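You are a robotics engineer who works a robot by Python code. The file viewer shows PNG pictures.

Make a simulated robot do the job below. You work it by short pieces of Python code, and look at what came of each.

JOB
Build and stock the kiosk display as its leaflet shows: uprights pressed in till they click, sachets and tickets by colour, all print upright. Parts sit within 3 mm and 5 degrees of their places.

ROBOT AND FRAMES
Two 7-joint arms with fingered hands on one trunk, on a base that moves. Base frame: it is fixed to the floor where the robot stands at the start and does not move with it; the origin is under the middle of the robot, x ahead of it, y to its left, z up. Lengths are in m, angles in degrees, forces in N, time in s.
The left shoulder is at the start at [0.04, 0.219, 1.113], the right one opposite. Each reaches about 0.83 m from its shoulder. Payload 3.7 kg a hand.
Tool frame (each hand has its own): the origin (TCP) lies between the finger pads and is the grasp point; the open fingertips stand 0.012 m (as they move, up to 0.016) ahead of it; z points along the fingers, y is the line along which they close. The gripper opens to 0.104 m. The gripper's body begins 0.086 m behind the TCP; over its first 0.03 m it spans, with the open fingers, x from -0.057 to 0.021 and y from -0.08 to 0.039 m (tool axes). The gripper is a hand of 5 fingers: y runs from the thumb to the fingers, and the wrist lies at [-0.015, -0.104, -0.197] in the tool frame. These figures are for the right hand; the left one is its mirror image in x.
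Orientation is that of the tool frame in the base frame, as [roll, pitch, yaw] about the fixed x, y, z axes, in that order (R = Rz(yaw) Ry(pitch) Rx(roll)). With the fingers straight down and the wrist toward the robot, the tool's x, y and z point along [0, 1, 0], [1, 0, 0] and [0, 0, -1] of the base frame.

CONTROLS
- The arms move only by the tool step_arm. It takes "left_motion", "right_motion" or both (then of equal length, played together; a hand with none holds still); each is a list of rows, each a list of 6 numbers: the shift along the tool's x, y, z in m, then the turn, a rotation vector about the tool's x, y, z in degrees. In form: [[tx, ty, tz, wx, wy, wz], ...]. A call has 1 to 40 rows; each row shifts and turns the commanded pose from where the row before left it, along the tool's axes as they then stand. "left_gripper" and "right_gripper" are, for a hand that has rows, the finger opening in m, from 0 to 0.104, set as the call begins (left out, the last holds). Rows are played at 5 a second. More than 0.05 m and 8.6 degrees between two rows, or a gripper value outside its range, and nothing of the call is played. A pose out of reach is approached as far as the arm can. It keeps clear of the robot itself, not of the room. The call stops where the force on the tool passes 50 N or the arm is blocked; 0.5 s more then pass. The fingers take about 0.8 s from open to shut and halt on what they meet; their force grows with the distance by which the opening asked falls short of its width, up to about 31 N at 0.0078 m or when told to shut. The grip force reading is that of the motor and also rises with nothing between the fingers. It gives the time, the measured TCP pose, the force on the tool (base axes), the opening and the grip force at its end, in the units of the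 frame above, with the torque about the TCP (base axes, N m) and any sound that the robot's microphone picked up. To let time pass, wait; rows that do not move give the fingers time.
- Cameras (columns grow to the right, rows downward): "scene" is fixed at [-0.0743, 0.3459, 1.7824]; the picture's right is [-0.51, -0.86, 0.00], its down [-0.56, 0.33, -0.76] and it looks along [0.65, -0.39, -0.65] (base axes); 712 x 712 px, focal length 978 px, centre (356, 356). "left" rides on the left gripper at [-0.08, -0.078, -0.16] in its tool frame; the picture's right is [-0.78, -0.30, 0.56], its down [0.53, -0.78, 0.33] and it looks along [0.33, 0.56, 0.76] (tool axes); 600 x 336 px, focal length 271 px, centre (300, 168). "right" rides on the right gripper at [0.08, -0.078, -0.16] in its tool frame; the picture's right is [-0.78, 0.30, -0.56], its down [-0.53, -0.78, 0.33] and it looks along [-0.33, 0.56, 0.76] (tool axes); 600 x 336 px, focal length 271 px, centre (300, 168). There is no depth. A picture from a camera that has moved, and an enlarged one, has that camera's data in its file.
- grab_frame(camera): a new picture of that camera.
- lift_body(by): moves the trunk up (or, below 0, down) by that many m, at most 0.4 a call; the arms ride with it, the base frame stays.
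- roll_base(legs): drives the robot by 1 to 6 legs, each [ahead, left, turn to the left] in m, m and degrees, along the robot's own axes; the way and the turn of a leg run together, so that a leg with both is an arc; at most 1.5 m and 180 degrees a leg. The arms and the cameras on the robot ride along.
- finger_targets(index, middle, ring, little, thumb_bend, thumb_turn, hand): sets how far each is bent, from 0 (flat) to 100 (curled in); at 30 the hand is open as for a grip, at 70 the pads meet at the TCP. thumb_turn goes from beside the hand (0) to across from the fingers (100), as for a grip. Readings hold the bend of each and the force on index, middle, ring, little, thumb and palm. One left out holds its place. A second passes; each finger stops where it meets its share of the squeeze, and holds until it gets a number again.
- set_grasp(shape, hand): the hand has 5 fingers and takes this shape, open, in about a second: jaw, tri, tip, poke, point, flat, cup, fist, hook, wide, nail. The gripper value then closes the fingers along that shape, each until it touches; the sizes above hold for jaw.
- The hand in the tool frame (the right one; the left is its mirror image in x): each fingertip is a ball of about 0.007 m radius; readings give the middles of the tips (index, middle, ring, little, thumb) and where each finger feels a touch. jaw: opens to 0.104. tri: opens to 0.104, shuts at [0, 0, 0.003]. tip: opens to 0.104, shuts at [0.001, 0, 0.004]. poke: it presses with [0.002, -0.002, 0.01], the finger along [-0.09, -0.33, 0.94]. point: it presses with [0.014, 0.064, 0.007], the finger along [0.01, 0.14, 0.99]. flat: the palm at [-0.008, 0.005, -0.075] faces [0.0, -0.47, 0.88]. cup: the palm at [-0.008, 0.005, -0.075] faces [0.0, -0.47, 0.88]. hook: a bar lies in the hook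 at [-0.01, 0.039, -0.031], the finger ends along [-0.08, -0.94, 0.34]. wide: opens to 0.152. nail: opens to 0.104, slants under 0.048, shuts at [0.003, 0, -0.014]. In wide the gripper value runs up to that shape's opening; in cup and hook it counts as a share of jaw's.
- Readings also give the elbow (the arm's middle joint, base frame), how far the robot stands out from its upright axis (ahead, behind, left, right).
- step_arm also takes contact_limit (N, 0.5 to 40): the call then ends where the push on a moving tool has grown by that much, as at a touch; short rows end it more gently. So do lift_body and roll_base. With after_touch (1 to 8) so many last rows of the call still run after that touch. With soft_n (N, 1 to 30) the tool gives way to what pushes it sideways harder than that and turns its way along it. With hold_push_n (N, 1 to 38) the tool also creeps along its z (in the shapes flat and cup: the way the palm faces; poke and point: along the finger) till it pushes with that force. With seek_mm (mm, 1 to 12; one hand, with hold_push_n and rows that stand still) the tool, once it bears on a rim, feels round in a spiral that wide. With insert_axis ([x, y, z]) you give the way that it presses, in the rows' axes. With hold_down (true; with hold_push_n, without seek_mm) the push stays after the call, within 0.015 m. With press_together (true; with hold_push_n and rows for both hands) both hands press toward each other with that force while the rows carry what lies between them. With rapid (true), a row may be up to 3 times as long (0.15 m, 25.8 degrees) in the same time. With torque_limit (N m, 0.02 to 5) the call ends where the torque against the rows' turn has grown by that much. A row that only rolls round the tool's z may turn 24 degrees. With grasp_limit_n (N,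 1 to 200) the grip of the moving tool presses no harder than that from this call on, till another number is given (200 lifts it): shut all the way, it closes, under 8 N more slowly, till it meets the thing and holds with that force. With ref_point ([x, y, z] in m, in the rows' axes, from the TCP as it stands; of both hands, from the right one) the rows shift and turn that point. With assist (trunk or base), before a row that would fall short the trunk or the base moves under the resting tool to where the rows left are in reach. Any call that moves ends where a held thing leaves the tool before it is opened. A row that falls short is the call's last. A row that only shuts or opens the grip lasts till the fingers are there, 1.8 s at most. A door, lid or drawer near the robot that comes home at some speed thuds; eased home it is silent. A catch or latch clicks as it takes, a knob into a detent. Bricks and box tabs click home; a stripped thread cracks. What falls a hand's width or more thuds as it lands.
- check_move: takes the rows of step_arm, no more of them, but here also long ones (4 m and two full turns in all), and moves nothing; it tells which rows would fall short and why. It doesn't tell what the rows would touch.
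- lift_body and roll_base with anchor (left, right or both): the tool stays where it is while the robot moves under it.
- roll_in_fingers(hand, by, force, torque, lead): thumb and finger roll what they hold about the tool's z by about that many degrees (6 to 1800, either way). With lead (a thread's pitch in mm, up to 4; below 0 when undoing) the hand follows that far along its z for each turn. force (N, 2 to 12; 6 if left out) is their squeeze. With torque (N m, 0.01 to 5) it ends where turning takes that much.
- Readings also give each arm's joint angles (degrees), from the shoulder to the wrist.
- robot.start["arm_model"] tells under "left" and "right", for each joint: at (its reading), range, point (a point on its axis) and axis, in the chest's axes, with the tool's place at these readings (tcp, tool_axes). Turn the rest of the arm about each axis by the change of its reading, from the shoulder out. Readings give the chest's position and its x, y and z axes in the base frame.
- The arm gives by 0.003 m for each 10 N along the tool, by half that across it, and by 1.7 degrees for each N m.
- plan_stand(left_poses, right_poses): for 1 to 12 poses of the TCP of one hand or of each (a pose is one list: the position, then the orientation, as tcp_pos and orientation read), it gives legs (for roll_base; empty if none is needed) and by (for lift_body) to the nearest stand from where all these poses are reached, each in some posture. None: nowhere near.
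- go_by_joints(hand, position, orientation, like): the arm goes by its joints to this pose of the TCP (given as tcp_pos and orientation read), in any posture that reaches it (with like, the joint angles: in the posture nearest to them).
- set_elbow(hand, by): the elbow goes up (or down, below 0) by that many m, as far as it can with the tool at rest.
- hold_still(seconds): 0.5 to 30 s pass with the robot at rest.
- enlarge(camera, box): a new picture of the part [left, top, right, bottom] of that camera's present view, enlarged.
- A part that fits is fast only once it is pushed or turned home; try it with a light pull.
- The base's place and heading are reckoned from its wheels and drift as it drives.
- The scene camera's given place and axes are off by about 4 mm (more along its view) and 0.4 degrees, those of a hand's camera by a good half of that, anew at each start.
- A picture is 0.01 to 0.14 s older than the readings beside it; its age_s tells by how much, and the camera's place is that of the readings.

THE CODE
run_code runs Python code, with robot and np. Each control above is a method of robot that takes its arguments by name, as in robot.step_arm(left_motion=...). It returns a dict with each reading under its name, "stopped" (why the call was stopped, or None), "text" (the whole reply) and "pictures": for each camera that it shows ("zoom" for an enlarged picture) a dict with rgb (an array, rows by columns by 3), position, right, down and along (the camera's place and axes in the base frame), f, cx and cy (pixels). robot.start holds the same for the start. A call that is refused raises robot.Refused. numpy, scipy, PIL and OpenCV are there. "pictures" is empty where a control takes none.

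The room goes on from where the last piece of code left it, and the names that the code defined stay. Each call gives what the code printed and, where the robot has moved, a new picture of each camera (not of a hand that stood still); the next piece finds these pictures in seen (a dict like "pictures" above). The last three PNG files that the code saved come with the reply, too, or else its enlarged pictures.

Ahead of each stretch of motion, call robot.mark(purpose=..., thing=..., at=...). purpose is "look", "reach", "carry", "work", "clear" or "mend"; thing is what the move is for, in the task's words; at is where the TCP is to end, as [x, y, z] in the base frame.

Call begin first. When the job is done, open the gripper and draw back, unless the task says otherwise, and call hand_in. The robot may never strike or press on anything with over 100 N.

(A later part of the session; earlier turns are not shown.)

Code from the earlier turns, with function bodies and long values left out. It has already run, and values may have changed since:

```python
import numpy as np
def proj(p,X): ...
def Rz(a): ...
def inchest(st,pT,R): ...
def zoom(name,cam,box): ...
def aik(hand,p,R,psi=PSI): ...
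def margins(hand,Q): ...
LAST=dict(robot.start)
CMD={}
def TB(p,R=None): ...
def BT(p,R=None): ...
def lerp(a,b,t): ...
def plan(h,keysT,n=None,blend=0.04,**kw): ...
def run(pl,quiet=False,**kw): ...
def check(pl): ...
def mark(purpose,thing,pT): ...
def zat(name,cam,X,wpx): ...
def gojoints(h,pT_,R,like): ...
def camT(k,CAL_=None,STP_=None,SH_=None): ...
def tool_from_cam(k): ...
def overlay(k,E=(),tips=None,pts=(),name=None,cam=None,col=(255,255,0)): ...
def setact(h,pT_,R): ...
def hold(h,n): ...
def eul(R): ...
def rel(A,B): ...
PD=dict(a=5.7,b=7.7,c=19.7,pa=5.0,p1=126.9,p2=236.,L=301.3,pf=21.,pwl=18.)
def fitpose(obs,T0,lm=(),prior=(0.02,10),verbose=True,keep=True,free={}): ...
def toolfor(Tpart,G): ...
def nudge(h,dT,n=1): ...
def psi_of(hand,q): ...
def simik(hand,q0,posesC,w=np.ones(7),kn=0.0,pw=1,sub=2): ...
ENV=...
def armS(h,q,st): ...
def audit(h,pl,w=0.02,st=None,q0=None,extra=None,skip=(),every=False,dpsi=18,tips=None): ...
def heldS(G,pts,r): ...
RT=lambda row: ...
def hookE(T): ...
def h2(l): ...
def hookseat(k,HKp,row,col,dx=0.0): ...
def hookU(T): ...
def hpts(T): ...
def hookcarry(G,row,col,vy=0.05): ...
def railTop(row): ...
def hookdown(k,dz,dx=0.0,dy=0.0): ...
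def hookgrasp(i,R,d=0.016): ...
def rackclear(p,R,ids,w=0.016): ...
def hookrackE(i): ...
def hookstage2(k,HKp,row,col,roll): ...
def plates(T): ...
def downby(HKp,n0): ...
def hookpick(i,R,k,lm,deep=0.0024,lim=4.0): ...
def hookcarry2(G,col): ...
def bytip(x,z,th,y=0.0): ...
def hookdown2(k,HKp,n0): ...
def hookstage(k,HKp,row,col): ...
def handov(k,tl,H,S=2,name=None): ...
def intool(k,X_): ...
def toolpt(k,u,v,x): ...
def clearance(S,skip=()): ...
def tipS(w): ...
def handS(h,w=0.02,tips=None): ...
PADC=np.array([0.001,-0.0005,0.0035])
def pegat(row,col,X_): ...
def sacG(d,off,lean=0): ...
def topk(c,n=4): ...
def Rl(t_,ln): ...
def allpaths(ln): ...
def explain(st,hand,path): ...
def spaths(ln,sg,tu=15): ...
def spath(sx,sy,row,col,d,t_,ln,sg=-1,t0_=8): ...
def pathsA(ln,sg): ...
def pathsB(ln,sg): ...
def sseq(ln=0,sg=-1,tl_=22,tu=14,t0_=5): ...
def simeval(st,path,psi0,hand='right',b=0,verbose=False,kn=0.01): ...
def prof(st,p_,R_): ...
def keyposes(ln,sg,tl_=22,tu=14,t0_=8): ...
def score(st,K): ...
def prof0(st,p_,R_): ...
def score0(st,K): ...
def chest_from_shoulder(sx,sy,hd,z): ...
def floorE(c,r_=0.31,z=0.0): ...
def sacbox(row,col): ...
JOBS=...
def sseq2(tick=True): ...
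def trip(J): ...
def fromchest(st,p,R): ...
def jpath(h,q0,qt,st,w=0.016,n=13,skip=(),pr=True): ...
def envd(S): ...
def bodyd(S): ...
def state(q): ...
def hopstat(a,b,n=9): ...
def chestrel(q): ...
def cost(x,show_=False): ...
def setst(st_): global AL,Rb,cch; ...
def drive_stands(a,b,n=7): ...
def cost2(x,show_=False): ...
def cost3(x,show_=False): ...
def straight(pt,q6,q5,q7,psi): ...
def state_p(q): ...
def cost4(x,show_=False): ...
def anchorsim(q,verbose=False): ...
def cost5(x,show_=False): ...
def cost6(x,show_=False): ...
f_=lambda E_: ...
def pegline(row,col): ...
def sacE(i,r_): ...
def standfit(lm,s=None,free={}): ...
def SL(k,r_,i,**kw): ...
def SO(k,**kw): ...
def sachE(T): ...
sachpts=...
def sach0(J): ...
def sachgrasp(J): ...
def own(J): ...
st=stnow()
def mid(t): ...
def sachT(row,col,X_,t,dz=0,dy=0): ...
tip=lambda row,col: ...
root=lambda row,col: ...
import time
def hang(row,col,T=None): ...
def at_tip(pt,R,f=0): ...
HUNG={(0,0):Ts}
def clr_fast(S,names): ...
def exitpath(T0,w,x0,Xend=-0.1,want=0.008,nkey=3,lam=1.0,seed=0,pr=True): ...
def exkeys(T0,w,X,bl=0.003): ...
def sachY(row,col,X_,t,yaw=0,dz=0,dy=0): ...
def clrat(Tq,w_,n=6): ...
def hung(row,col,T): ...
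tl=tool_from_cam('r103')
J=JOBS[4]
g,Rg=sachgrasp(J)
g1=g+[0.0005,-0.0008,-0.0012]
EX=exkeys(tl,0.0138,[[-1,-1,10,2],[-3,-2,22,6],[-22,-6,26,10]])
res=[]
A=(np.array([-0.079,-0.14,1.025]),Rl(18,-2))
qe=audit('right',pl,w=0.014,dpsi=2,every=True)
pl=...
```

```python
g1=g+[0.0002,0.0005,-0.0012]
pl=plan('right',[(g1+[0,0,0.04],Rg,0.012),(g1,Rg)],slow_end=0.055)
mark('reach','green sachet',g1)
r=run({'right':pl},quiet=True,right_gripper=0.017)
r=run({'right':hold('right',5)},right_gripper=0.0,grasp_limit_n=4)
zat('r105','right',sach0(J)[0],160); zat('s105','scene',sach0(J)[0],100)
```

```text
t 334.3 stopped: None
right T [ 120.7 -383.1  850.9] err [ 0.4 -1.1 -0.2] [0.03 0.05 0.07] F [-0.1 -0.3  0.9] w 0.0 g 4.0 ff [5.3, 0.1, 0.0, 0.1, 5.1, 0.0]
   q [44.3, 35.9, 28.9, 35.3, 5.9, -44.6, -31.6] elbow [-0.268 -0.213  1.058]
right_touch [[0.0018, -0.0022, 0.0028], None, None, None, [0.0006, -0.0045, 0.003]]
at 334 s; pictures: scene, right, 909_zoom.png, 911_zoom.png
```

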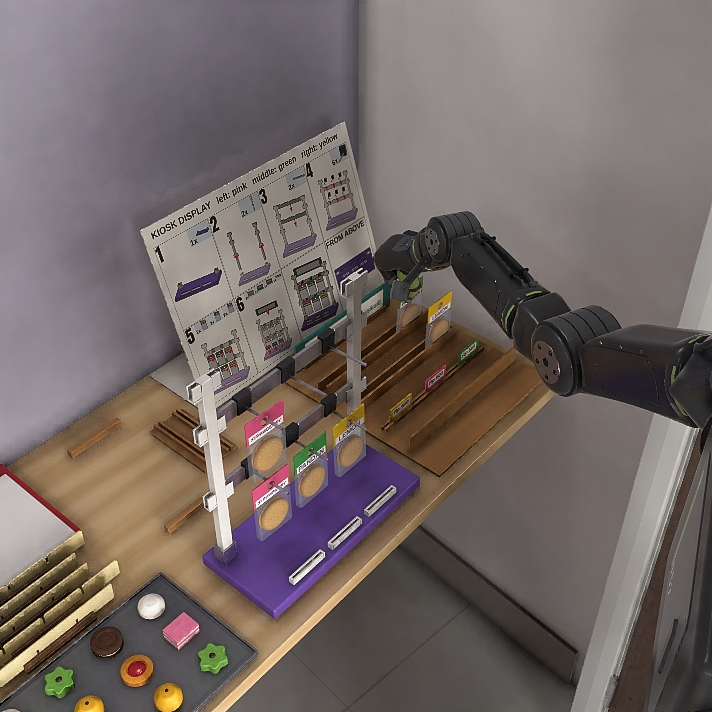

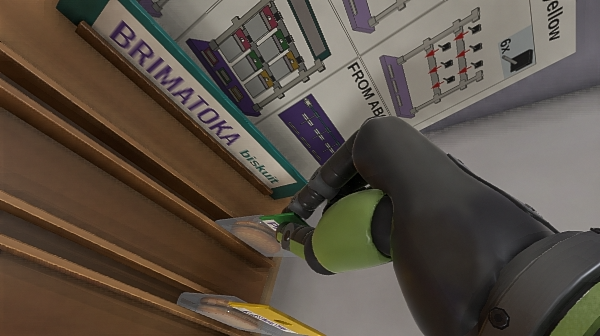

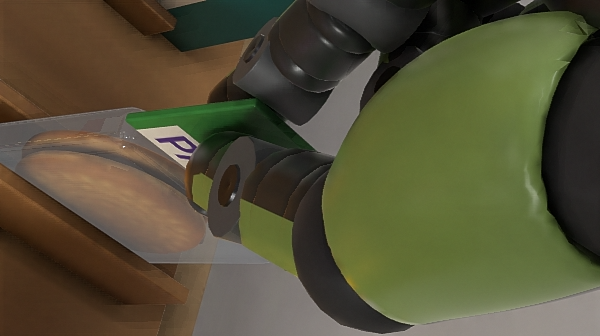

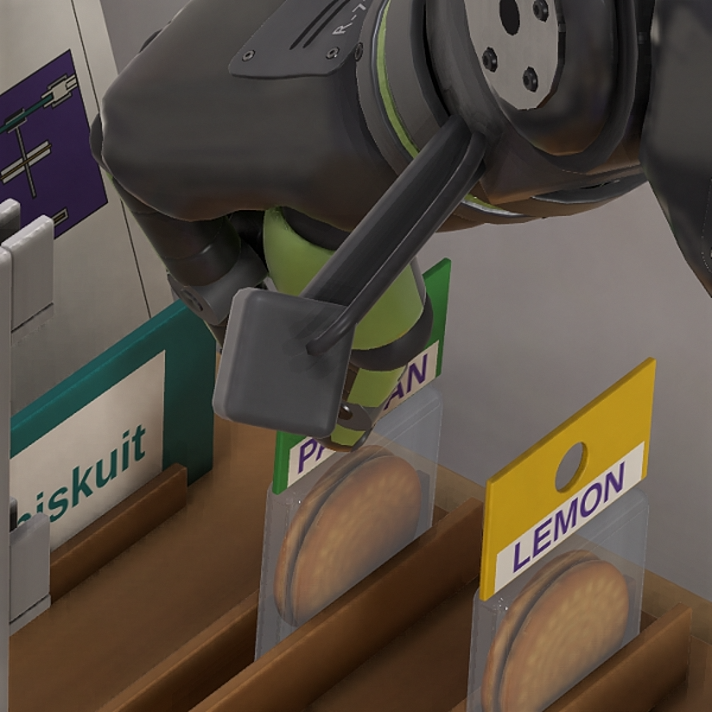

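```python
ob=SO('r105',TL=(252,104),BL=(126,117),lTL=(179,126),lBL=(134,130))+SO('s105',BL=(280,493),TR=(451,260),BR=(441,373),lBL=(289,487),lTR=(438,341))
Ts=fitpose(ob,sach0(J),prior=(0.003,2.0))
tl=tool_from_cam('r105'); padc=Ts[1].T@(tl[0]+tl[1]@PADC-Ts[0]); print(tl[0]*1000,'pad in card',padc*1000)
for k in own(J): ENV.pop(k,None)
Rrel=(Rz(-6)@Rl(5,-18)).T
Gn=(PADC-Rrel@np.array([0.0005,padc[1],padc[2]-0.0005]),Rrel); HSs=heldS(Gn,sachpts,0.001)
p0,R0=BT(*CMD['right'])
Tp=toolfor(sachT(1,0,-0.079,8),Gn); print(Tp[0],eul(Tp[1]))
Rm=Rl(14,-18)
keys=[(p0+[0,0,0.058],R0,0.014),([0.09,-0.345,0.965],lerp((p0,R0),(p0,Rm),0.3)[1],0.04),([0.02,-0.29,0.985],lerp((p0,R0),(p0,Rm),0.6)[1],0.05),([-0.06,-0.21,1.005],Rm,0.05),([-0.102,-0.11,1.014],Rm,0.05),([-0.102,-0.015,1.016],Tp[1],0.025),Tp]
pl=plan('right',keys,slow_end=0.04,slow_start=0.08); print(len(pl))
audit('right',pl,w=0.002,extra=HSs,dpsi=3,every=True,skip=('slot2','rack','table'))
check({'right':pl})
for t_ in (8,5,2):
    Tq=toolfor(sachY(1,0,-0.035,t_,0,dz=-0.003),Gn); print(t_,eul(Tq[1]))
    for w_ in (0.002,0.014): print('    ',w_,clrat(Tq,w_))
```

```text
fit p [ 118.4 -401.2  847.8] eul [ 0.   -1.55  0.35] rms 1.5 sd [1.04 1.38 1.27] [0.41 0.55 0.38] {}
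[ 120.9593 -383.8918  850.9061] pad in card [ 2.4612 17.1748 -0.645 ]
[-0.0787  0.0186  1.0189] [166.46  16.7   79.91]
21
0 [ 0.12  -0.382  0.854] [ 44  35  28  34   5 -44 -31] -10 33
1 [ 0.12  -0.382  0.864] [ 44  35  28  36   5 -46 -31] -10 35
2 [ 0.12  -0.382  0.879] [ 44  35  28  39   5 -49 -30] -10 38
3 [ 0.12  -0.382  0.899] [ 44  36  28  43   5 -53 -30] -10 41
4 [ 0.112 -0.372  0.925] [ 41  34  29  53   5 -59 -28] -9 52
5 [ 0.096 -0.353  0.951] [ 37  32  30  66   4 -67 -26] -8 48
6 [ 0.074 -0.333  0.968] [ 33  29  31  78   4 -73 -24] -8 42
7 [ 0.047 -0.311  0.977] [ 28  26  32  89   3 -78 -22] -7 37
8 [ 0.021 -0.289  0.985] [ 25  23  33  99   3 -82 -21] -7 33
9 [-0.005 -0.265  0.991] [ 21  20  32 107   1 -85 -19] -6 29
10 [-0.029 -0.24   0.997] [ 19  17  31 116   0 -89 -17] -6 26
11 [-0.052 -0.214  1.003] [ 17  14  29 122  -2 -92 -15] -6 21
12 [-0.07  -0.184  1.007] [ 16  11  25 128  -7 -95 -13] -5 16
13 [-0.084 -0.151  1.01 ] [ 15   8  19 132 -12 -97 -11] -4 12
14 [-0.095 -0.118  1.013] [  16    5   13  134  -18 -100   -8] -3 10
15 [-0.101 -0.083  1.014] [  17    2    5  133  -26 -102   -5] -1 10
16 [-0.102 -0.048  1.015] [  20    0    0  130  -34 -103   -1] 0 11
17 [-0.098 -0.013  1.016] [  22   -3   -6  126  -40 -104    2] 1 10
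18 [-0.086  0.008  1.018] [  25   -5   -7  121  -42 -104    4] 1 11
19 [-0.08   0.016  1.019] [  26   -5   -8  119  -42 -103    5] 2 11
20 [-0.079  0.019  1.019] [  26   -5   -8  118  -42 -103    5] 2 11
audit: joint margin (10, 14) end q [  26   -5   -8  118  -42 -103    5] psi 2 {'hand/pg1+0': (5, 18), 'held/pg1+0': (10, 20), 'hand/pg1-1': (18, 15), 'held/sb1+1': (23, 20), 'hand/c12': (26, 0), 'held/c12': (28, 6)}
{'right': 21} every row is in reach
8 [166.46  16.7   79.91]
     0.002 {'pg1+0': 8, 'railUp': 9, 'hk1+0': 12, 'sc1+1': 14, 'sb1+1': 24, 'hk1+1': 27}
     0.014 {'railUp': 5, 'pg1+0': 7, 'hk1+0': 8, 'sc1+1': 17, 'sb1+1': 23, 'hk1+1': 27}
5 [169.56  17.2   80.81]
     0.002 {'pg1+0': 8, 'railUp': 8, 'hk1+0': 11, 'sc1+1': 13, 'sb1+1': 24, 'hk1+1': 26}
     0.014 {'railUp': 4, 'pg1+0': 7, 'hk1+0': 7, 'sc1+1': 16, 'sb1+1': 24, 'hk1+1': 26}
2 [172.66  17.65  81.74]
     0.002 {'railUp': 7, 'pg1+0': 8, 'hk1+0': 10, 'sc1+1': 13, 'sb1+1': 25, 'hk1+1': 25}
     0.014 {'railUp': 2, 'hk1+0': 7, 'pg1+0': 7, 'sc1+1': 16, 'sb1+1': 24, 'hk1+1': 25}
at 334 s; pictures: scene
```

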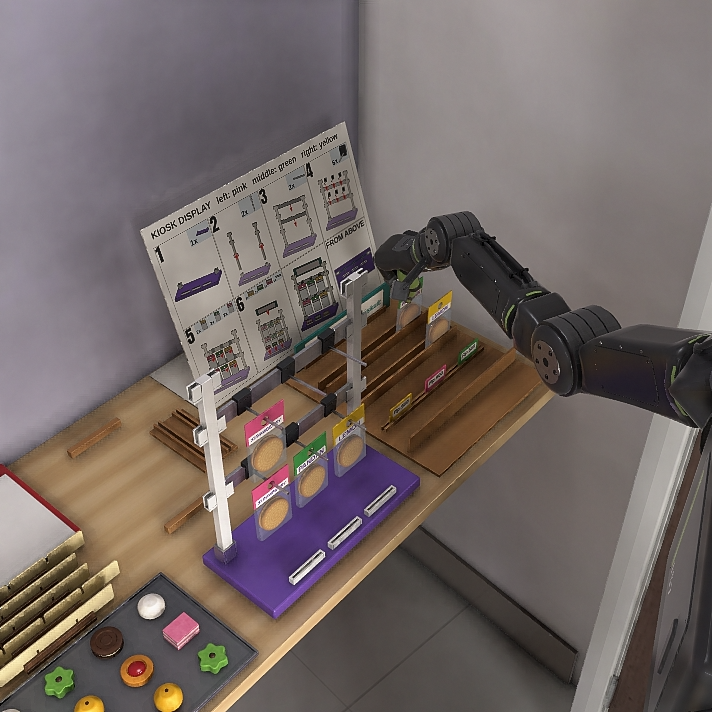

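```python
Tp=toolfor(sachT(1,0,-0.080,8),Gn)
keys[-2]=([-0.103,0.016,1.018],Tp[1],0.015); keys[-1]=Tp
pl=plan('right',keys,slow_end=0.05,slow_start=0.08); print(len(pl))
audit('right',pl,w=0.002,extra=HSs,dpsi=3,skip=('slot2','rack','table'))
if check({'right':pl}):
    mark('carry','green sachet',toolfor(sachT(1,0,-0.035,5),Gn)[0])
    r=run({'right':pl}); print(psi_of('right',LAST['right_joint angles']))
    zat('r106','right',pegat(1,0,-0.06),200); zat('s106','scene',pegat(1,0,-0.06),130);  zat('l106','left',pegat(1,0,-0.06),100)
```

```text
22
audit: joint margin (10, 14) end q [  26   -5   -8  119  -42 -103    5] psi 2 {'hand/pg1+0': (9, 21), 'held/pg1+0': (11, 21), 'hand/pg1-1': (21, 16), 'held/sb1+1': (23, 21), 'hand/c12': (26, 0), 'held/c12': (27, 6)}
{'right': 22} every row is in reach
t 339.9 stopped: None
right T [ -78.5   19.7 1018.4] err [ 1.2  1.1 -0.6] [0.03 0.22 0.19] F [-0.4 -0.3 -0.2] w 0.0 g 4.6 ff [4.9, 0.0, 0.0, 0.0, 4.8, 0.0]
   q [28.1, 1.6, -13.5, 119.5, -36.2, -109.1, 11.7] elbow [-0.352 -0.044  0.952]
right_touch [[0.001, -0.0018, 0.0037], None, None, None, [0.0012, -0.0043, 0.0032]]
10.843916183195455
at 340 s; pictures: scene, right, 918_zoom.png, 920_zoom.png, 922_zoom.png
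```

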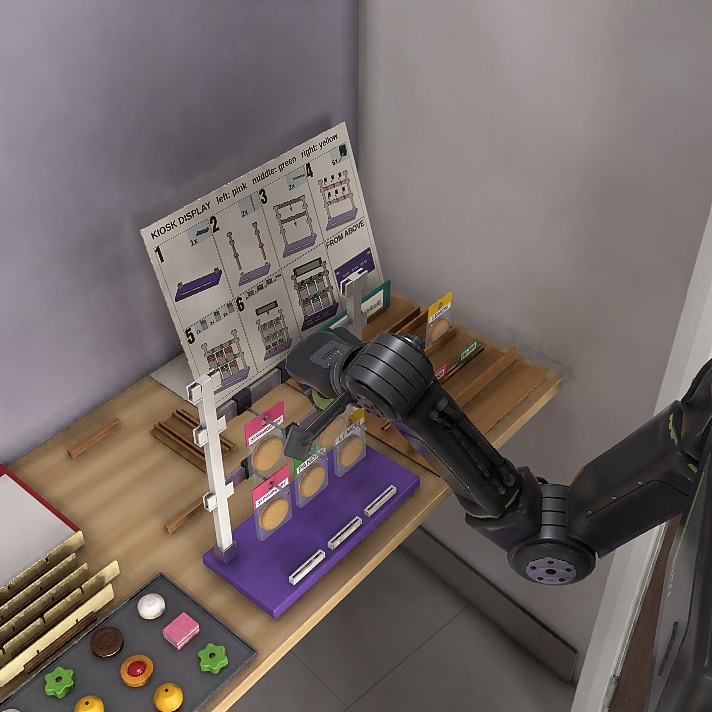

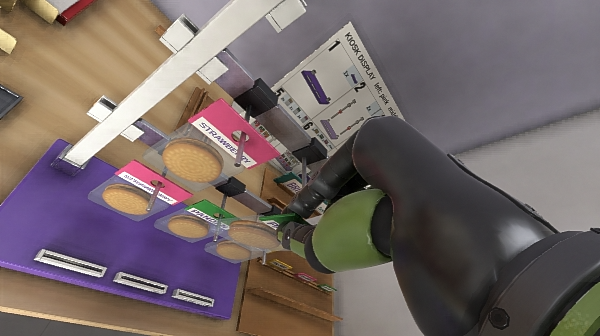

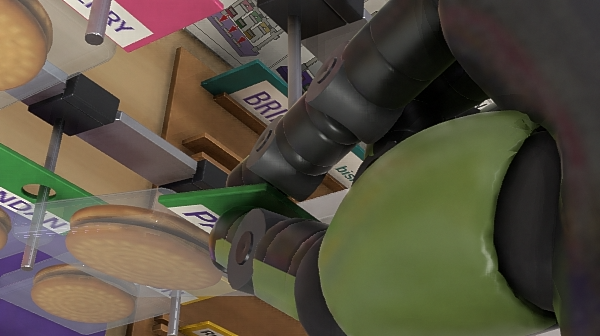

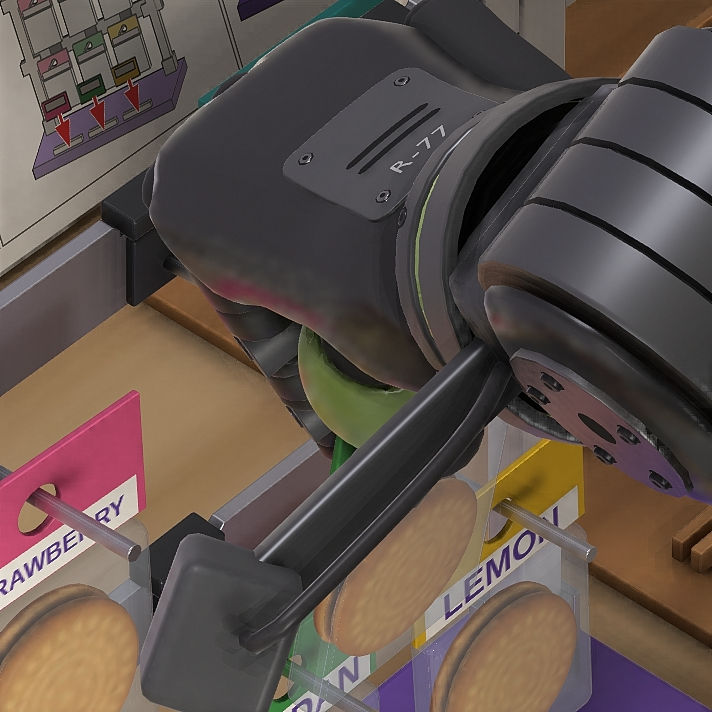

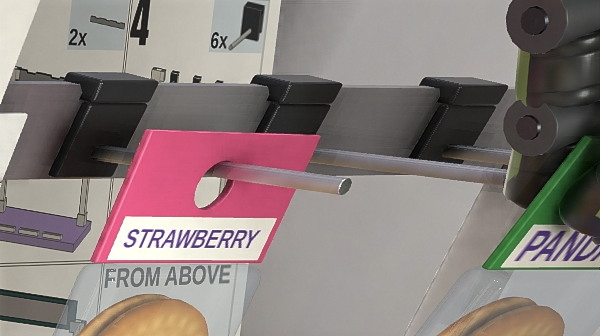

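```python
zat('r106b','right',np.array([-0.08,0.012,0.995]),100); zoom('l106b','left',[540,round(proj(camT('l_cur'),np.array([-0.08,0.02,1.0]))[1])-22,600,round(proj(camT('l_cur'),np.array([-0.08,0.02,1.0]))[1])+12]); zat('s106b','scene',np.array([-0.075,0.0,0.975]),80)
print(proj(camT('l_cur'),np.array([-0.08,0.02,1.0])))
```

```text
[589.2789 101.3674]
at 340 s; pictures: 925_zoom.png, 926_zoom.png, 928_zoom.png
```

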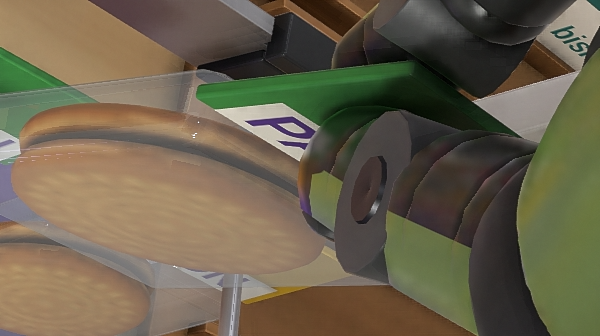

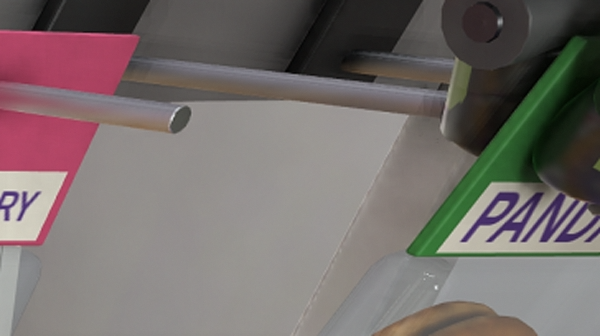

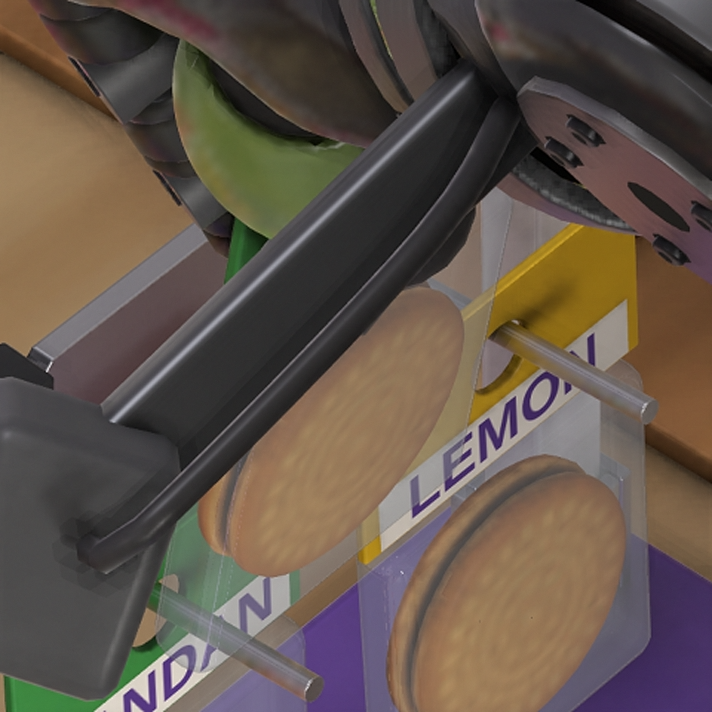

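```python
PD.update(u1=0.,u2=15.,u3=0.,u4=15.,u5=0.)
ob=SO('r106b',TL=(412,70),BL=(197,93),lTL=(282,103),lBL=(215,110))+[('r106b','-1,u1,cu',510,134),('r106b','-1,u2,-lu',320,126)]
ob+=SO('l106b',TL=(586,38),BL=(420,256),lTL=(490,182),lBL=(440,255))+[('l106b','-1,u3,-cd',598,256),('l106b','-1,u4,-lu',543,183)]+[('s106b','-1,cw,u5',236,270)]
lm=[('l106b',tip(1,1),180,119),('l106',tip(1,1),345,186),('l106',root(1,1),97,155),('l106',root(1,-1),447,152),('r106',tip(1,1),94,39),('r106',root(1,0),294,20),('r106',tip(0,0),27,268),('r106',root(0,0),59,123),('s106',tip(1,1),134,553),('s106',tip(0,-1),591,554)]
Ts=fitpose(ob,sachT(1,0,-0.080,8),lm=lm,prior=(0.005,6),free=dict(u1=30,u2=30,u3=30,u4=30,u5=30))
print('hole - peg line',(Ts[0]-pegat(1,0,Ts[0][0]))*1000)
tl=tool_from_cam('r106b'); Gs=rel(tl,Ts); setact('right',*tl); print(Gs[0]*1000,Ts[1].T@(tl[0]+tl[1]@PADC-Ts[0])*1000)
for k in ('r106b','s106b','l106b'): overlay(k,sachE(Ts)+[pegline(1,0)])
```

```text
fit p [ -81.3    2.1 1014.7] eul [ 1.71 -7.62  0.71] rms 13.4 sd [0.47 0.4  0.27] [0.32 0.3  0.71] {'u1': 10.9, 'u2': 19.4, 'u3': -13.6, 'u4': 13.7, 'u5': 2.9}
    ('r106b', '-1,cw,-cd', 197, 93) [0.3 6. ]
    ('r106b', '-1,u1,cu', 510, 134) [-55.2 -35.6]
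    ('r106b', '-1,u2,-lu', 320, 126) [-22.5 -16.1]
    ('l106b', '-1,lw,-cd', 440, 255) [-4.  -1.3]
    ('l106b', '-1,u3,-cd', 598, 256) [52.3 -1.5]
    ('l106b', '-1,u4,-lu', 543, 183) [5.3 1.6]
    ('s106b', '-1,cw,u5', 236, 270) [  2.5 -15.3]
hole - peg line [ 0.      0.7829 -1.8681]
[-14.755   -0.8546   7.216 ] [ 2.2874 15.933  -1.7498]
at 340 s; pictures: ov_r106b.png, ov_s106b.png, ov_l106b.png
```

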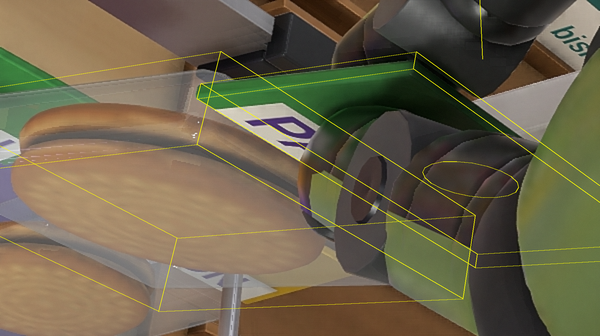

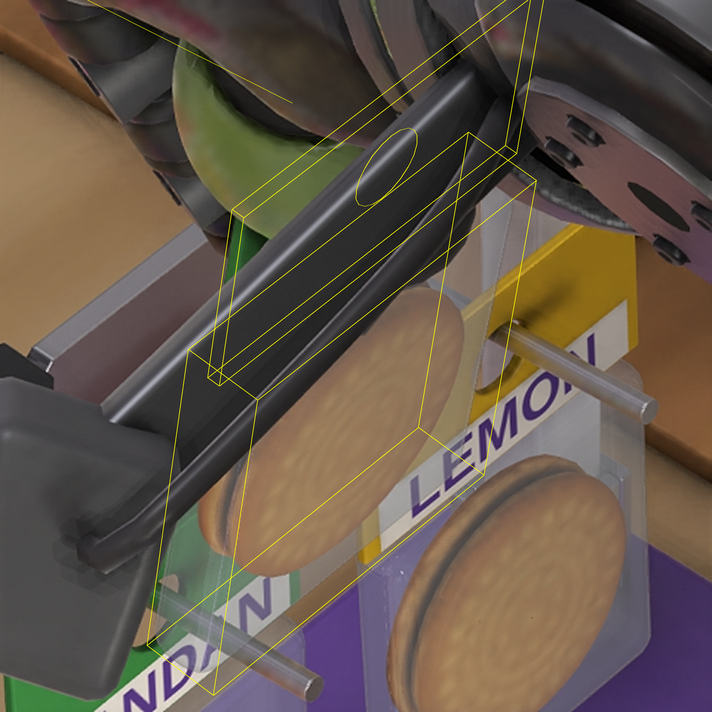

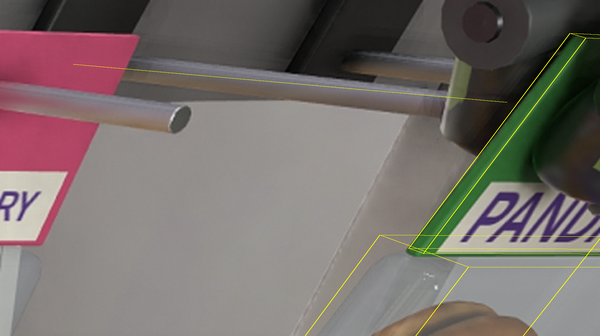

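```python
keys=[(*toolfor(sachY(1,0,-0.072,7.5,0.7,dz=0.0),Gs),0.003),(*toolfor(sachY(1,0,-0.060,7,0.7,dz=0.0),Gs),0.004),(*toolfor(sachY(1,0,-0.041,5.5,0.7,dz=-0.0005),Gs),0.004),toolfor(sachY(1,0,-0.0345,5.5,0.7,dz=-0.0030),Gs)]
pl=plan('right',keys,v=0.009,w=2.5); print(len(pl))
audit('right',pl,w=0.002,dpsi=4,extra=heldS(Gs,sachpts,0.0),skip=(),every=True); print(clrat(keys[-1],0.014))
if check({'right':pl}):
    mark('carry','green sachet',keys[-1][0])
    r=run({'right':pl},contact_limit=3.5)
    zat('r107','right',pegat(1,0,-0.035)+[0,0.01,-0.01],140); zat('s107','scene',pegat(1,0,-0.035)+[0,0,-0.03],130);  zat('l107','left',pegat(1,0,-0.035),100)
```

```text
7
0 [-0.076  0.018  1.018] [  28    1  -13  118  -35 -108   11] 11 7
1 [-0.068  0.017  1.018] [  29    2  -13  116  -36 -107   11] 11 7
2 [-0.059  0.017  1.017] [  30    2  -12  114  -35 -106   11] 11 8
3 [-0.05   0.017  1.015] [  31    2  -11  112  -34 -106   11] 10 9
4 [-0.041  0.017  1.014] [  32    2  -10  110  -33 -105   11] 10 9
5 [-0.035  0.017  1.012] [  33    2  -10  108  -33 -104   11] 10 10
6 [-0.032  0.017  1.011] [  33    2  -10  107  -33 -104   11] 10 11
audit: joint margin (7, 0) end q [  33    2  -10  107  -33 -104   11] psi 10 {'held/pg1+0': (3, 2), 'hand/railUp': (6, 6), 'hand/pg1+0': (6, 3), 'hand/hk1+0': (9, 6), 'held/sc1+1': (12, 5), 'hand/sc1+1': (13, 6)}
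{'railUp': 2, 'hk1+0': 5, 'pg1+0': 6, 'sc1+1': 16, 'sb1+1': 24, 'hk1+1': 26}
{'right': 7} every row is in reach
t 342.4 stopped: None
right T [ -32.1   16.1 1011. ] err [ 0.3 -1.   0.4] [-0.3  -0.31 -0.19] F [-0.9 -0.3 -0.2] w 0.0 g 4.1 ff [4.7, 0.1, 0.0, 0.0, 4.9, 0.0]
   q [33.1, 2.3, -10.7, 108.3, -33.8, -104.4, 12.0] elbow [-0.33  -0.039  0.971]
right_touch [[0.0014, -0.0015, 0.0032], None, None, None, [0.0013, -0.0044, 0.0031]]
at 342 s; pictures: scene, right, 932_zoom.png, 934_zoom.png, 936_zoom.png
```

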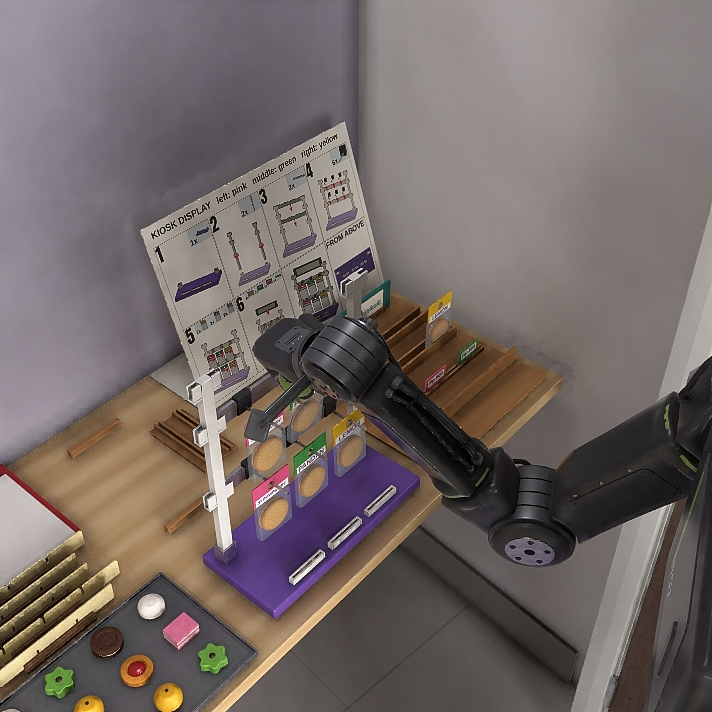

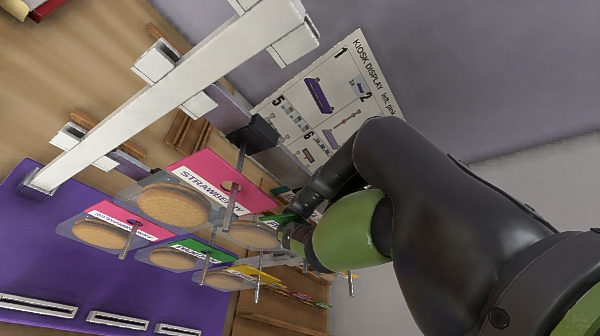

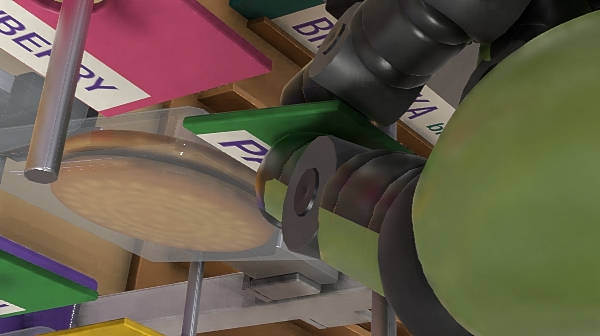

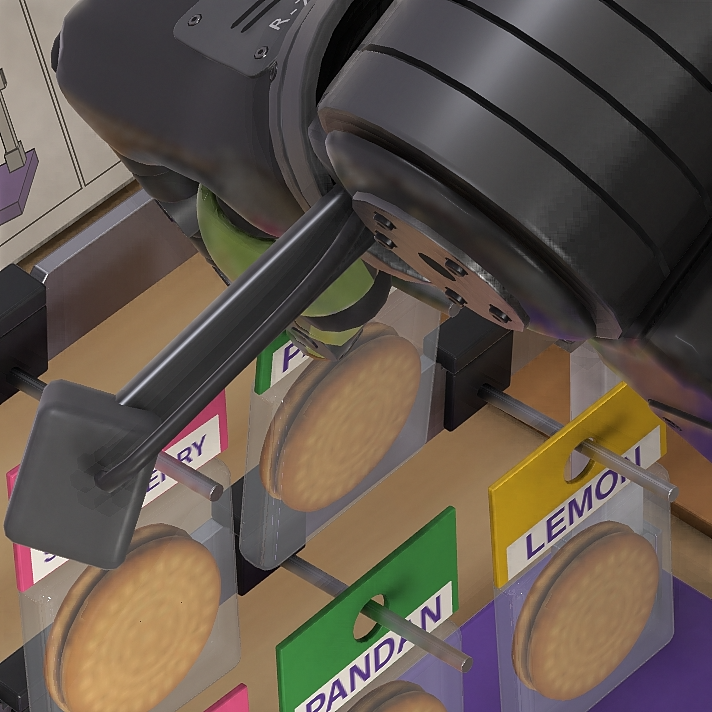

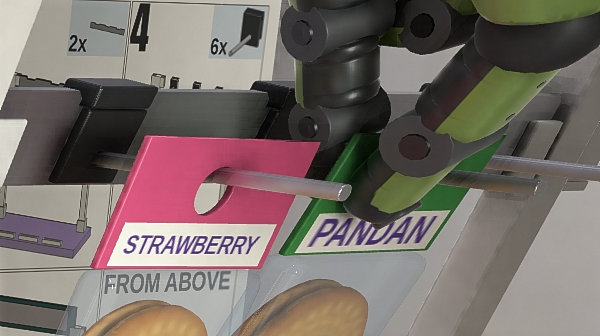

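```python
ob=SO('r107',TL=(337,106),BL=(183,121),lTL=(245,129),lBL=(196,135))+SO('l107',BL=(286,254),lTL=(320,213),lBL=(295,252),lBR=(425,249),lTR=(449,210),TR=(505,137),BR=(431,249))+SO('s107',BL=(259,394),lBL=(272,385))
lm=[('l107',tip(1,1),345,192),('l107',root(1,1),97,160),('l107',tip(1,0),539,186),('s107',tip(1,0),455,310),('s107',tip(1,1),216,492),('s107',tip(0,-1),673,494),('s107',tip(0,0),467,665),('r107',tip(1,1),40,175)]
Ts=fitpose(ob,sachT(1,0,-0.035,5),lm=lm,prior=(0.005,6))
print('hole - peg line',(Ts[0]-pegat(1,0,Ts[0][0]))*1000)
tl=tool_from_cam('r107'); setact('right',*tl); print(clrat(tl,0.012))
overlay('l107',sachE(Ts)+[pegline(1,0)])
```

```text
fit p [ -35.1   -0.4 1009.2] eul [ 0.08 -6.03  0.31] rms 1.7 sd [0.27 0.35 0.28] [0.28 0.45 0.28] {}
    ('r107', '-1,cw,-cd', 183, 121) [0.7 4.5]
    ('s107', [-65.0, 1.2, 1014.8], 455, 310) [-1.3 -5.7]
hole - peg line [ 0.     -1.3274 -2.3951]
{'railUp': 3, 'pg1+0': 5, 'hk1+0': 6, 'sc1+1': 16, 'sb1+1': 26, 'hk1+1': 27}
at 342 s; pictures: ov_l107.png
```

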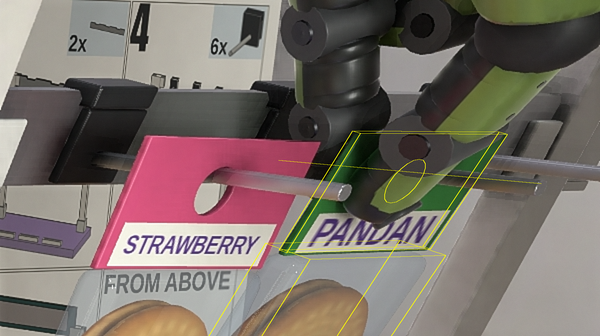

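```python
r=run({'right':nudge('right',[0.0,0.001,-0.001],1)},quiet=True)
p1,R1=BT(*CMD['right'])
mark('clear','green sachet',p1+[-0.05,-0.02,0.03])
pl=[TB(p1,R1),TB(p1+[-0.0005,0,0],R1),TB(p1+[-0.001,0.0005,0.001],R1),TB(p1+[-0.0015,0.001,0.002],R1)]
r=run({'right':pl},right_gripper=0.013); time.sleep(1.5)
zat('s108','scene',pegat(1,0,-0.035)+[0,0,-0.03],130);  zat('l108','left',pegat(1,0,-0.035),100); zat('r108','right',pegat(1,0,-0.035)+[0,0.01,-0.01],140)
```

```text
t 344.7 stopped: None
right T [ -33.2   17.9 1012. ] err [ 1.4  0.1 -0.5] [-0.09 -0.26  0.09] F [-0.3  0.9 -0.2] w 0.0136 g 0.1 ff [0.0, 0.1, 0.0, 0.0, 0.0, 0.0]
   q [33.1, 2.1, -11.0, 108.5, -34.1, -104.7, 12.1] elbow [-0.333 -0.04   0.969]
at 345 s; pictures: scene, right, 941_zoom.png, 943_zoom.png, 945_zoom.png
```

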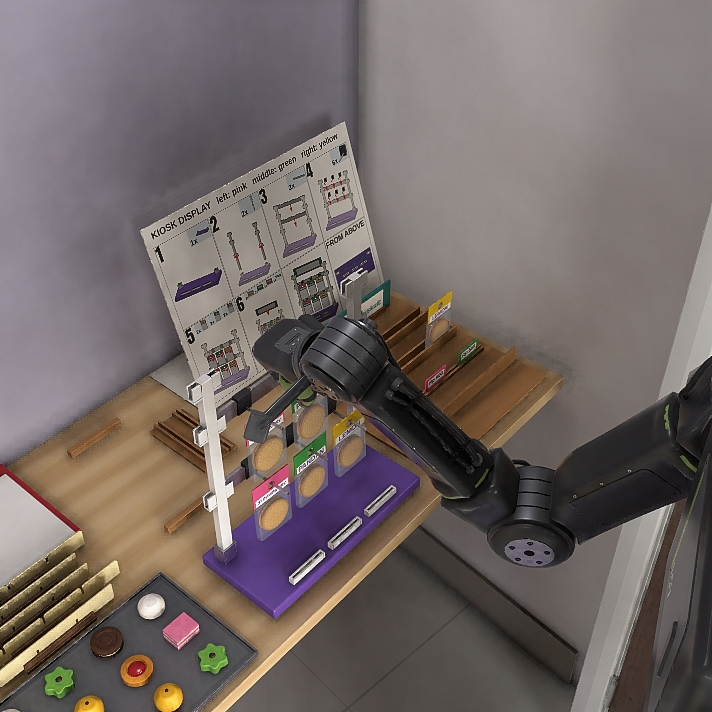

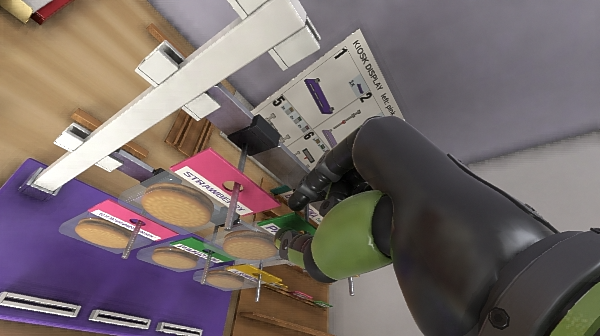

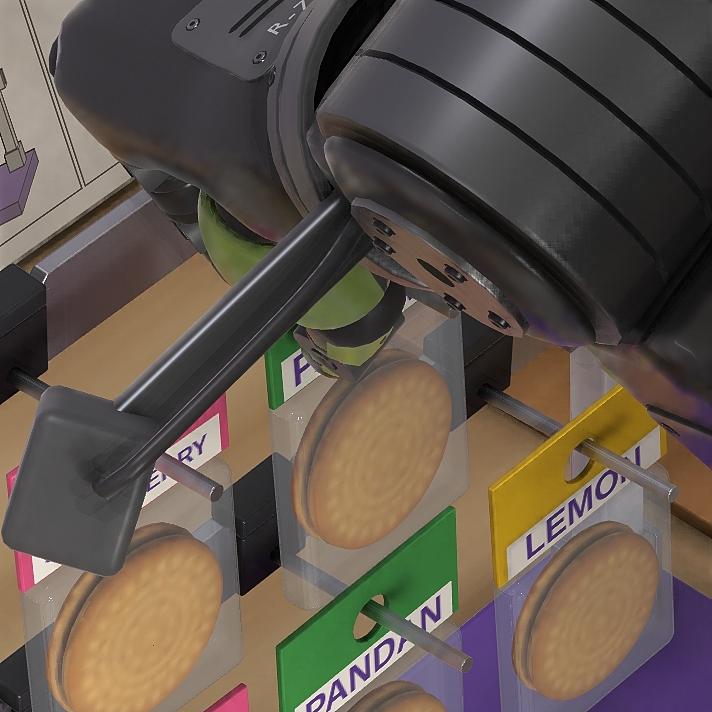

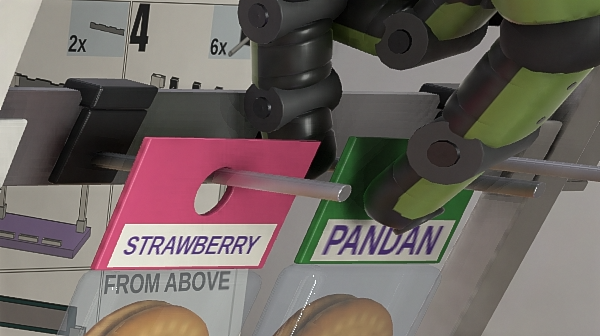

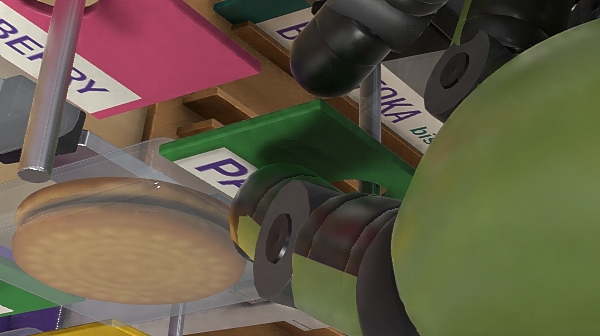

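```python
ob=SO('r108',TL=(320,106),BL=(160,153),lTL=(223,148),lBL=(173,162))+SO('l108',TL=(354,138),BL=(302,264),lTL=(328,219),lBL=(311,262),lBR=(438,262),lTR=(456,221),BR=(444,262))+SO('s108',BL=(273,409),lBL=(284,402),lTL=(282,361))
lm=[('l108',tip(1,1),345,192),('l108',root(1,1),97,160),('l108',tip(1,0),539,186),('s108',tip(1,1),216,492),('s108',tip(0,-1),673,494),('s108',tip(0,0),467,665),('r108',tip(1,1),33,175)]
Ts=fitpose(ob,sachT(1,0,-0.035,0),lm=lm,prior=(0.005,6))
print('hole - peg line',(Ts[0]-pegat(1,0,Ts[0][0]))*1000)
tl=tool_from_cam('r108'); setact('right',*tl); FT=np.array(LAST['right_fingertips'])
ix=tl[0]+tl[1]@FT[0]; th=tl[0]+tl[1]@FT[4]; print('index',ix*1000,'in card',Ts[1].T@(ix-Ts[0])*1000,'thumb',Ts[1].T@(th-Ts[0])*1000)
hung(1,0,Ts); overlay('l108',sachE(Ts)+sachE(HUNG[(1,1)])); overlay('r108',sachE(Ts)+sachE(HUNG[(1,1)])); overlay('s108',sachE(Ts)+sachE(HUNG[(1,1)]))
```

```text
fit p [ -36.5   -0.2 1007.4] eul [1.08 3.68 0.33] rms 1.2 sd [0.27 0.31 0.28] [0.28 0.47 0.29] {}
hole - peg line [ 0.     -1.09   -4.2686]
index [ -20.2775   15.4769 1011.6585] in card [16.0198 15.6537  4.9598] thumb [-11.8145  18.7299  -1.8025]
at 345 s; pictures: ov_l108.png, ov_r108.png, ov_s108.png
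```

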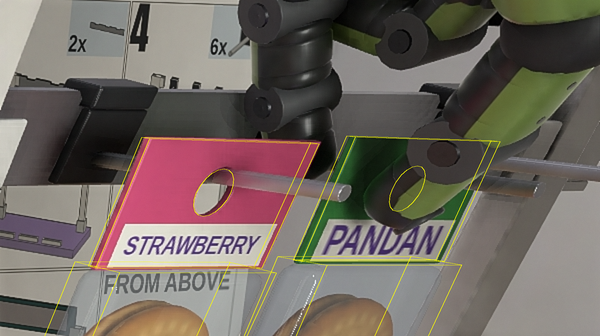

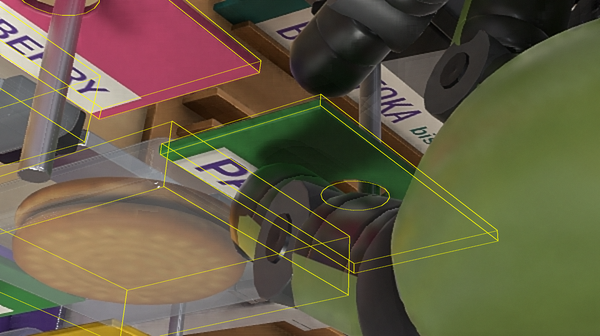

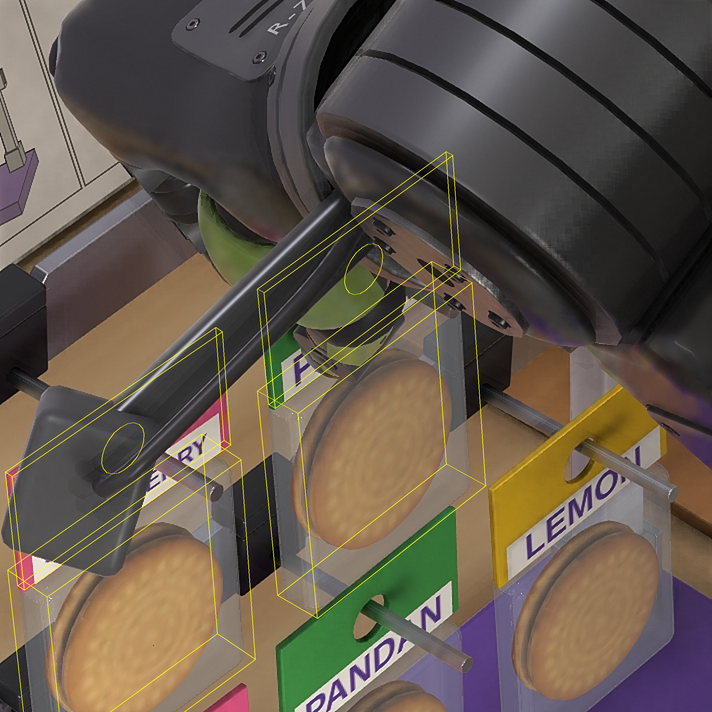

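```python
J=JOBS[5]; g,Rg=sachgrasp(J); g1=g+[0.0002,0.0008,-0.0008]; print(g1,eul(Rg))
EX=exkeys(tl,0.0136,[[-2,1,10,2],[-4,2,22,5],[-22,0,26,9]])
A=(np.array([-0.079,-0.15,1.028]),Rl(18,-14))
pl=plan('right',EX+[(np.array([-0.078,0.0,1.039]),Rz(-5)@Rl(19,-16),0.02),(np.array([-0.082,-0.09,1.04]),Rl(19,-15),0.04),A],slow_start=0.06,w=5)
qe=audit('right',pl,w=0.014,dpsi=2,every=True); print(clearance(armS('right',qe,st))['door'])
for dB in ([-0.04,0.008,0.055],[-0.055,0.02,0.065]):
  for ps in (-12,-6):
    B=(g1+dB,Rl(7,-17)); qB=aik('right',*inchest(st,*B),np.radians([ps]))[0][0,0]; print(dB,ps,jpath('right',qe,qB,st,pr=False))
check({'right':pl})
```

```text
[ 0.0604 -0.3818  0.8515] [176.85  17.97  89.03]
0 [-0.035  0.018  1.015] [  33    2  -10  108  -34 -104   11] 10 11
1 [-0.037  0.019  1.025] [  32    2  -11  110  -35 -104   12] 11 11
2 [-0.046  0.019  1.034] [  31    2  -13  114  -37 -103   13] 12 11
3 [-0.066  0.01   1.037] [  27    3  -13  121  -37 -104   12] 12 11
4 [-0.079 -0.018  1.039] [  24    6   -8  127  -31 -104    9] 11 10
5 [-0.08 -0.05  1.04] [  21    9   -2  131  -24 -103    5] 9 11
6 [-0.081 -0.083  1.039] [  19   12    4  133  -16 -102    2] 7 10
7 [-0.081 -0.115  1.035] [  16   14   11  134   -9 -100    0] 5 10
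8 [-0.079 -0.14   1.03 ] [ 14  16  17 133  -4 -98  -1] 4 10
9 [-0.079 -0.15   1.028] [ 13  16  19 133  -2 -97  -1] 4 11
audit: joint margin (10, 4) end q [ 13  16  19 133  -2 -97  -1] psi 4 {'hand/sc1+0': (2, 0), 'hand/railUp': (6, 0), 'hand/pg1+0': (8, 0), 'hand/hk1+0': (8, 0), 'hand/sb1+0': (14, 0), 'hand/sc1+1': (17, 0)}
0.12060132292116911
[-0.04, 0.008, 0.055] -12 (25, 'upRp2')
[-0.04, 0.008, 0.055] -6 (22, 'upRp2')
[-0.055, 0.02, 0.065] -12 (27, 'upRp2')
[-0.055, 0.02, 0.065] -6 (25, 'upRp2')
{'right': 10} every row is in reach
at 345 s; pictures: scene
```

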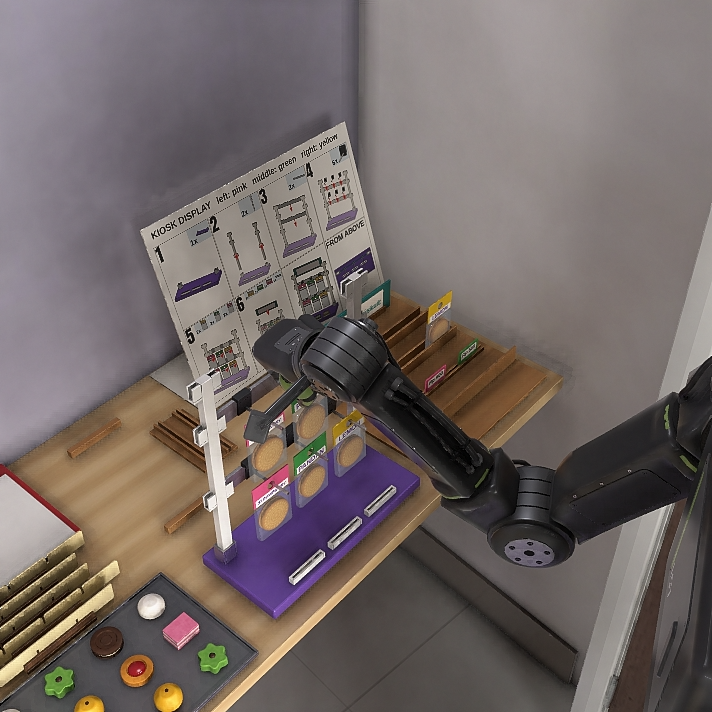

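```python
EX=exkeys(tl,0.0136,[[-3,1,9,1],[-4,2,22,4],[-22,0,26,9]])
B=(g1+[0,0,0.04],Rg)
pl=plan('right',EX+[(np.array([-0.078,0.0,1.039]),Rz(-5)@Rl(19,-16),0.02),(np.array([-0.084,-0.12,1.04]),Rl(18,-17),0.05),(np.array([-0.05,-0.28,0.985]),Rl(13,-18),0.06),(g1+[-0.02,0,0.062],Rl(5,-18),0.02),B],slow_start=0.06,w=5)
qe=audit('right',pl,w=0.016,dpsi=8,every=True)
check({'right':pl})
```

```text
0 [-0.035  0.018  1.016] [  33    2  -10  108  -33 -104   11] 10 10
1 [-0.038  0.019  1.025] [  33    2  -11  110  -34 -105   11] 11 10
2 [-0.047  0.019  1.035] [  31    2  -13  114  -37 -104   13] 12 11
3 [-0.067  0.009  1.037] [  27    3  -13  121  -36 -104   12] 12 11
4 [-0.079 -0.021  1.039] [  24    6   -8  127  -31 -105    8] 11 10
5 [-0.081 -0.055  1.039] [  22    9   -2  131  -25 -104    5] 9 11
6 [-0.082 -0.09   1.039] [  19   12    4  133  -18 -103    2] 8 11
7 [-0.081 -0.124  1.035] [  17   15   11  133  -11 -101    0] 6 10
8 [-0.076 -0.157  1.027] [ 14  17  17 132  -5 -98  -2] 5 12
9 [-0.069 -0.189  1.016] [ 12  19  23 129   0 -94  -4] 4 15
10 [-0.063 -0.22   1.005] [ 10  21  28 125   3 -91  -7] 4 19
11 [-0.054 -0.252  0.994] [  9  23  32 120   7 -88  -9] 4 23
12 [-0.042 -0.281  0.98 ] [  9  26  34 114  10 -84 -12] 4 30
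13 [-0.025 -0.307  0.966] [ 10  28  35 106  12 -80 -14] 5 34
14 [-0.006 -0.33   0.95 ] [ 12  31  35  98  13 -77 -16] 5 38
15 [ 0.015 -0.353  0.934] [ 15  33  33  88  14 -73 -18] 5 42
16 [ 0.035 -0.375  0.917] [ 20  36  31  77  15 -68 -21] 5 46
17 [ 0.053 -0.382  0.899] [ 24  37  28  67  15 -64 -23] 5 50
18 [ 0.06  -0.382  0.891] [ 26  38  27  64  14 -63 -23] 5 52
audit: joint margin (10, 0) end q [ 26  38  27  64  14 -63 -23] psi 5 {'hand/sc1+0': (4, 0), 'hand/railUp': (6, 0), 'hand/pg1+0': (8, 0), 'hand/hk1+0': (8, 0), 'arm/door': (14, 16), 'hand/sb1+0': (14, 0)}
{'right': 19} every row is in reach
at 345 s; pictures: scene
```

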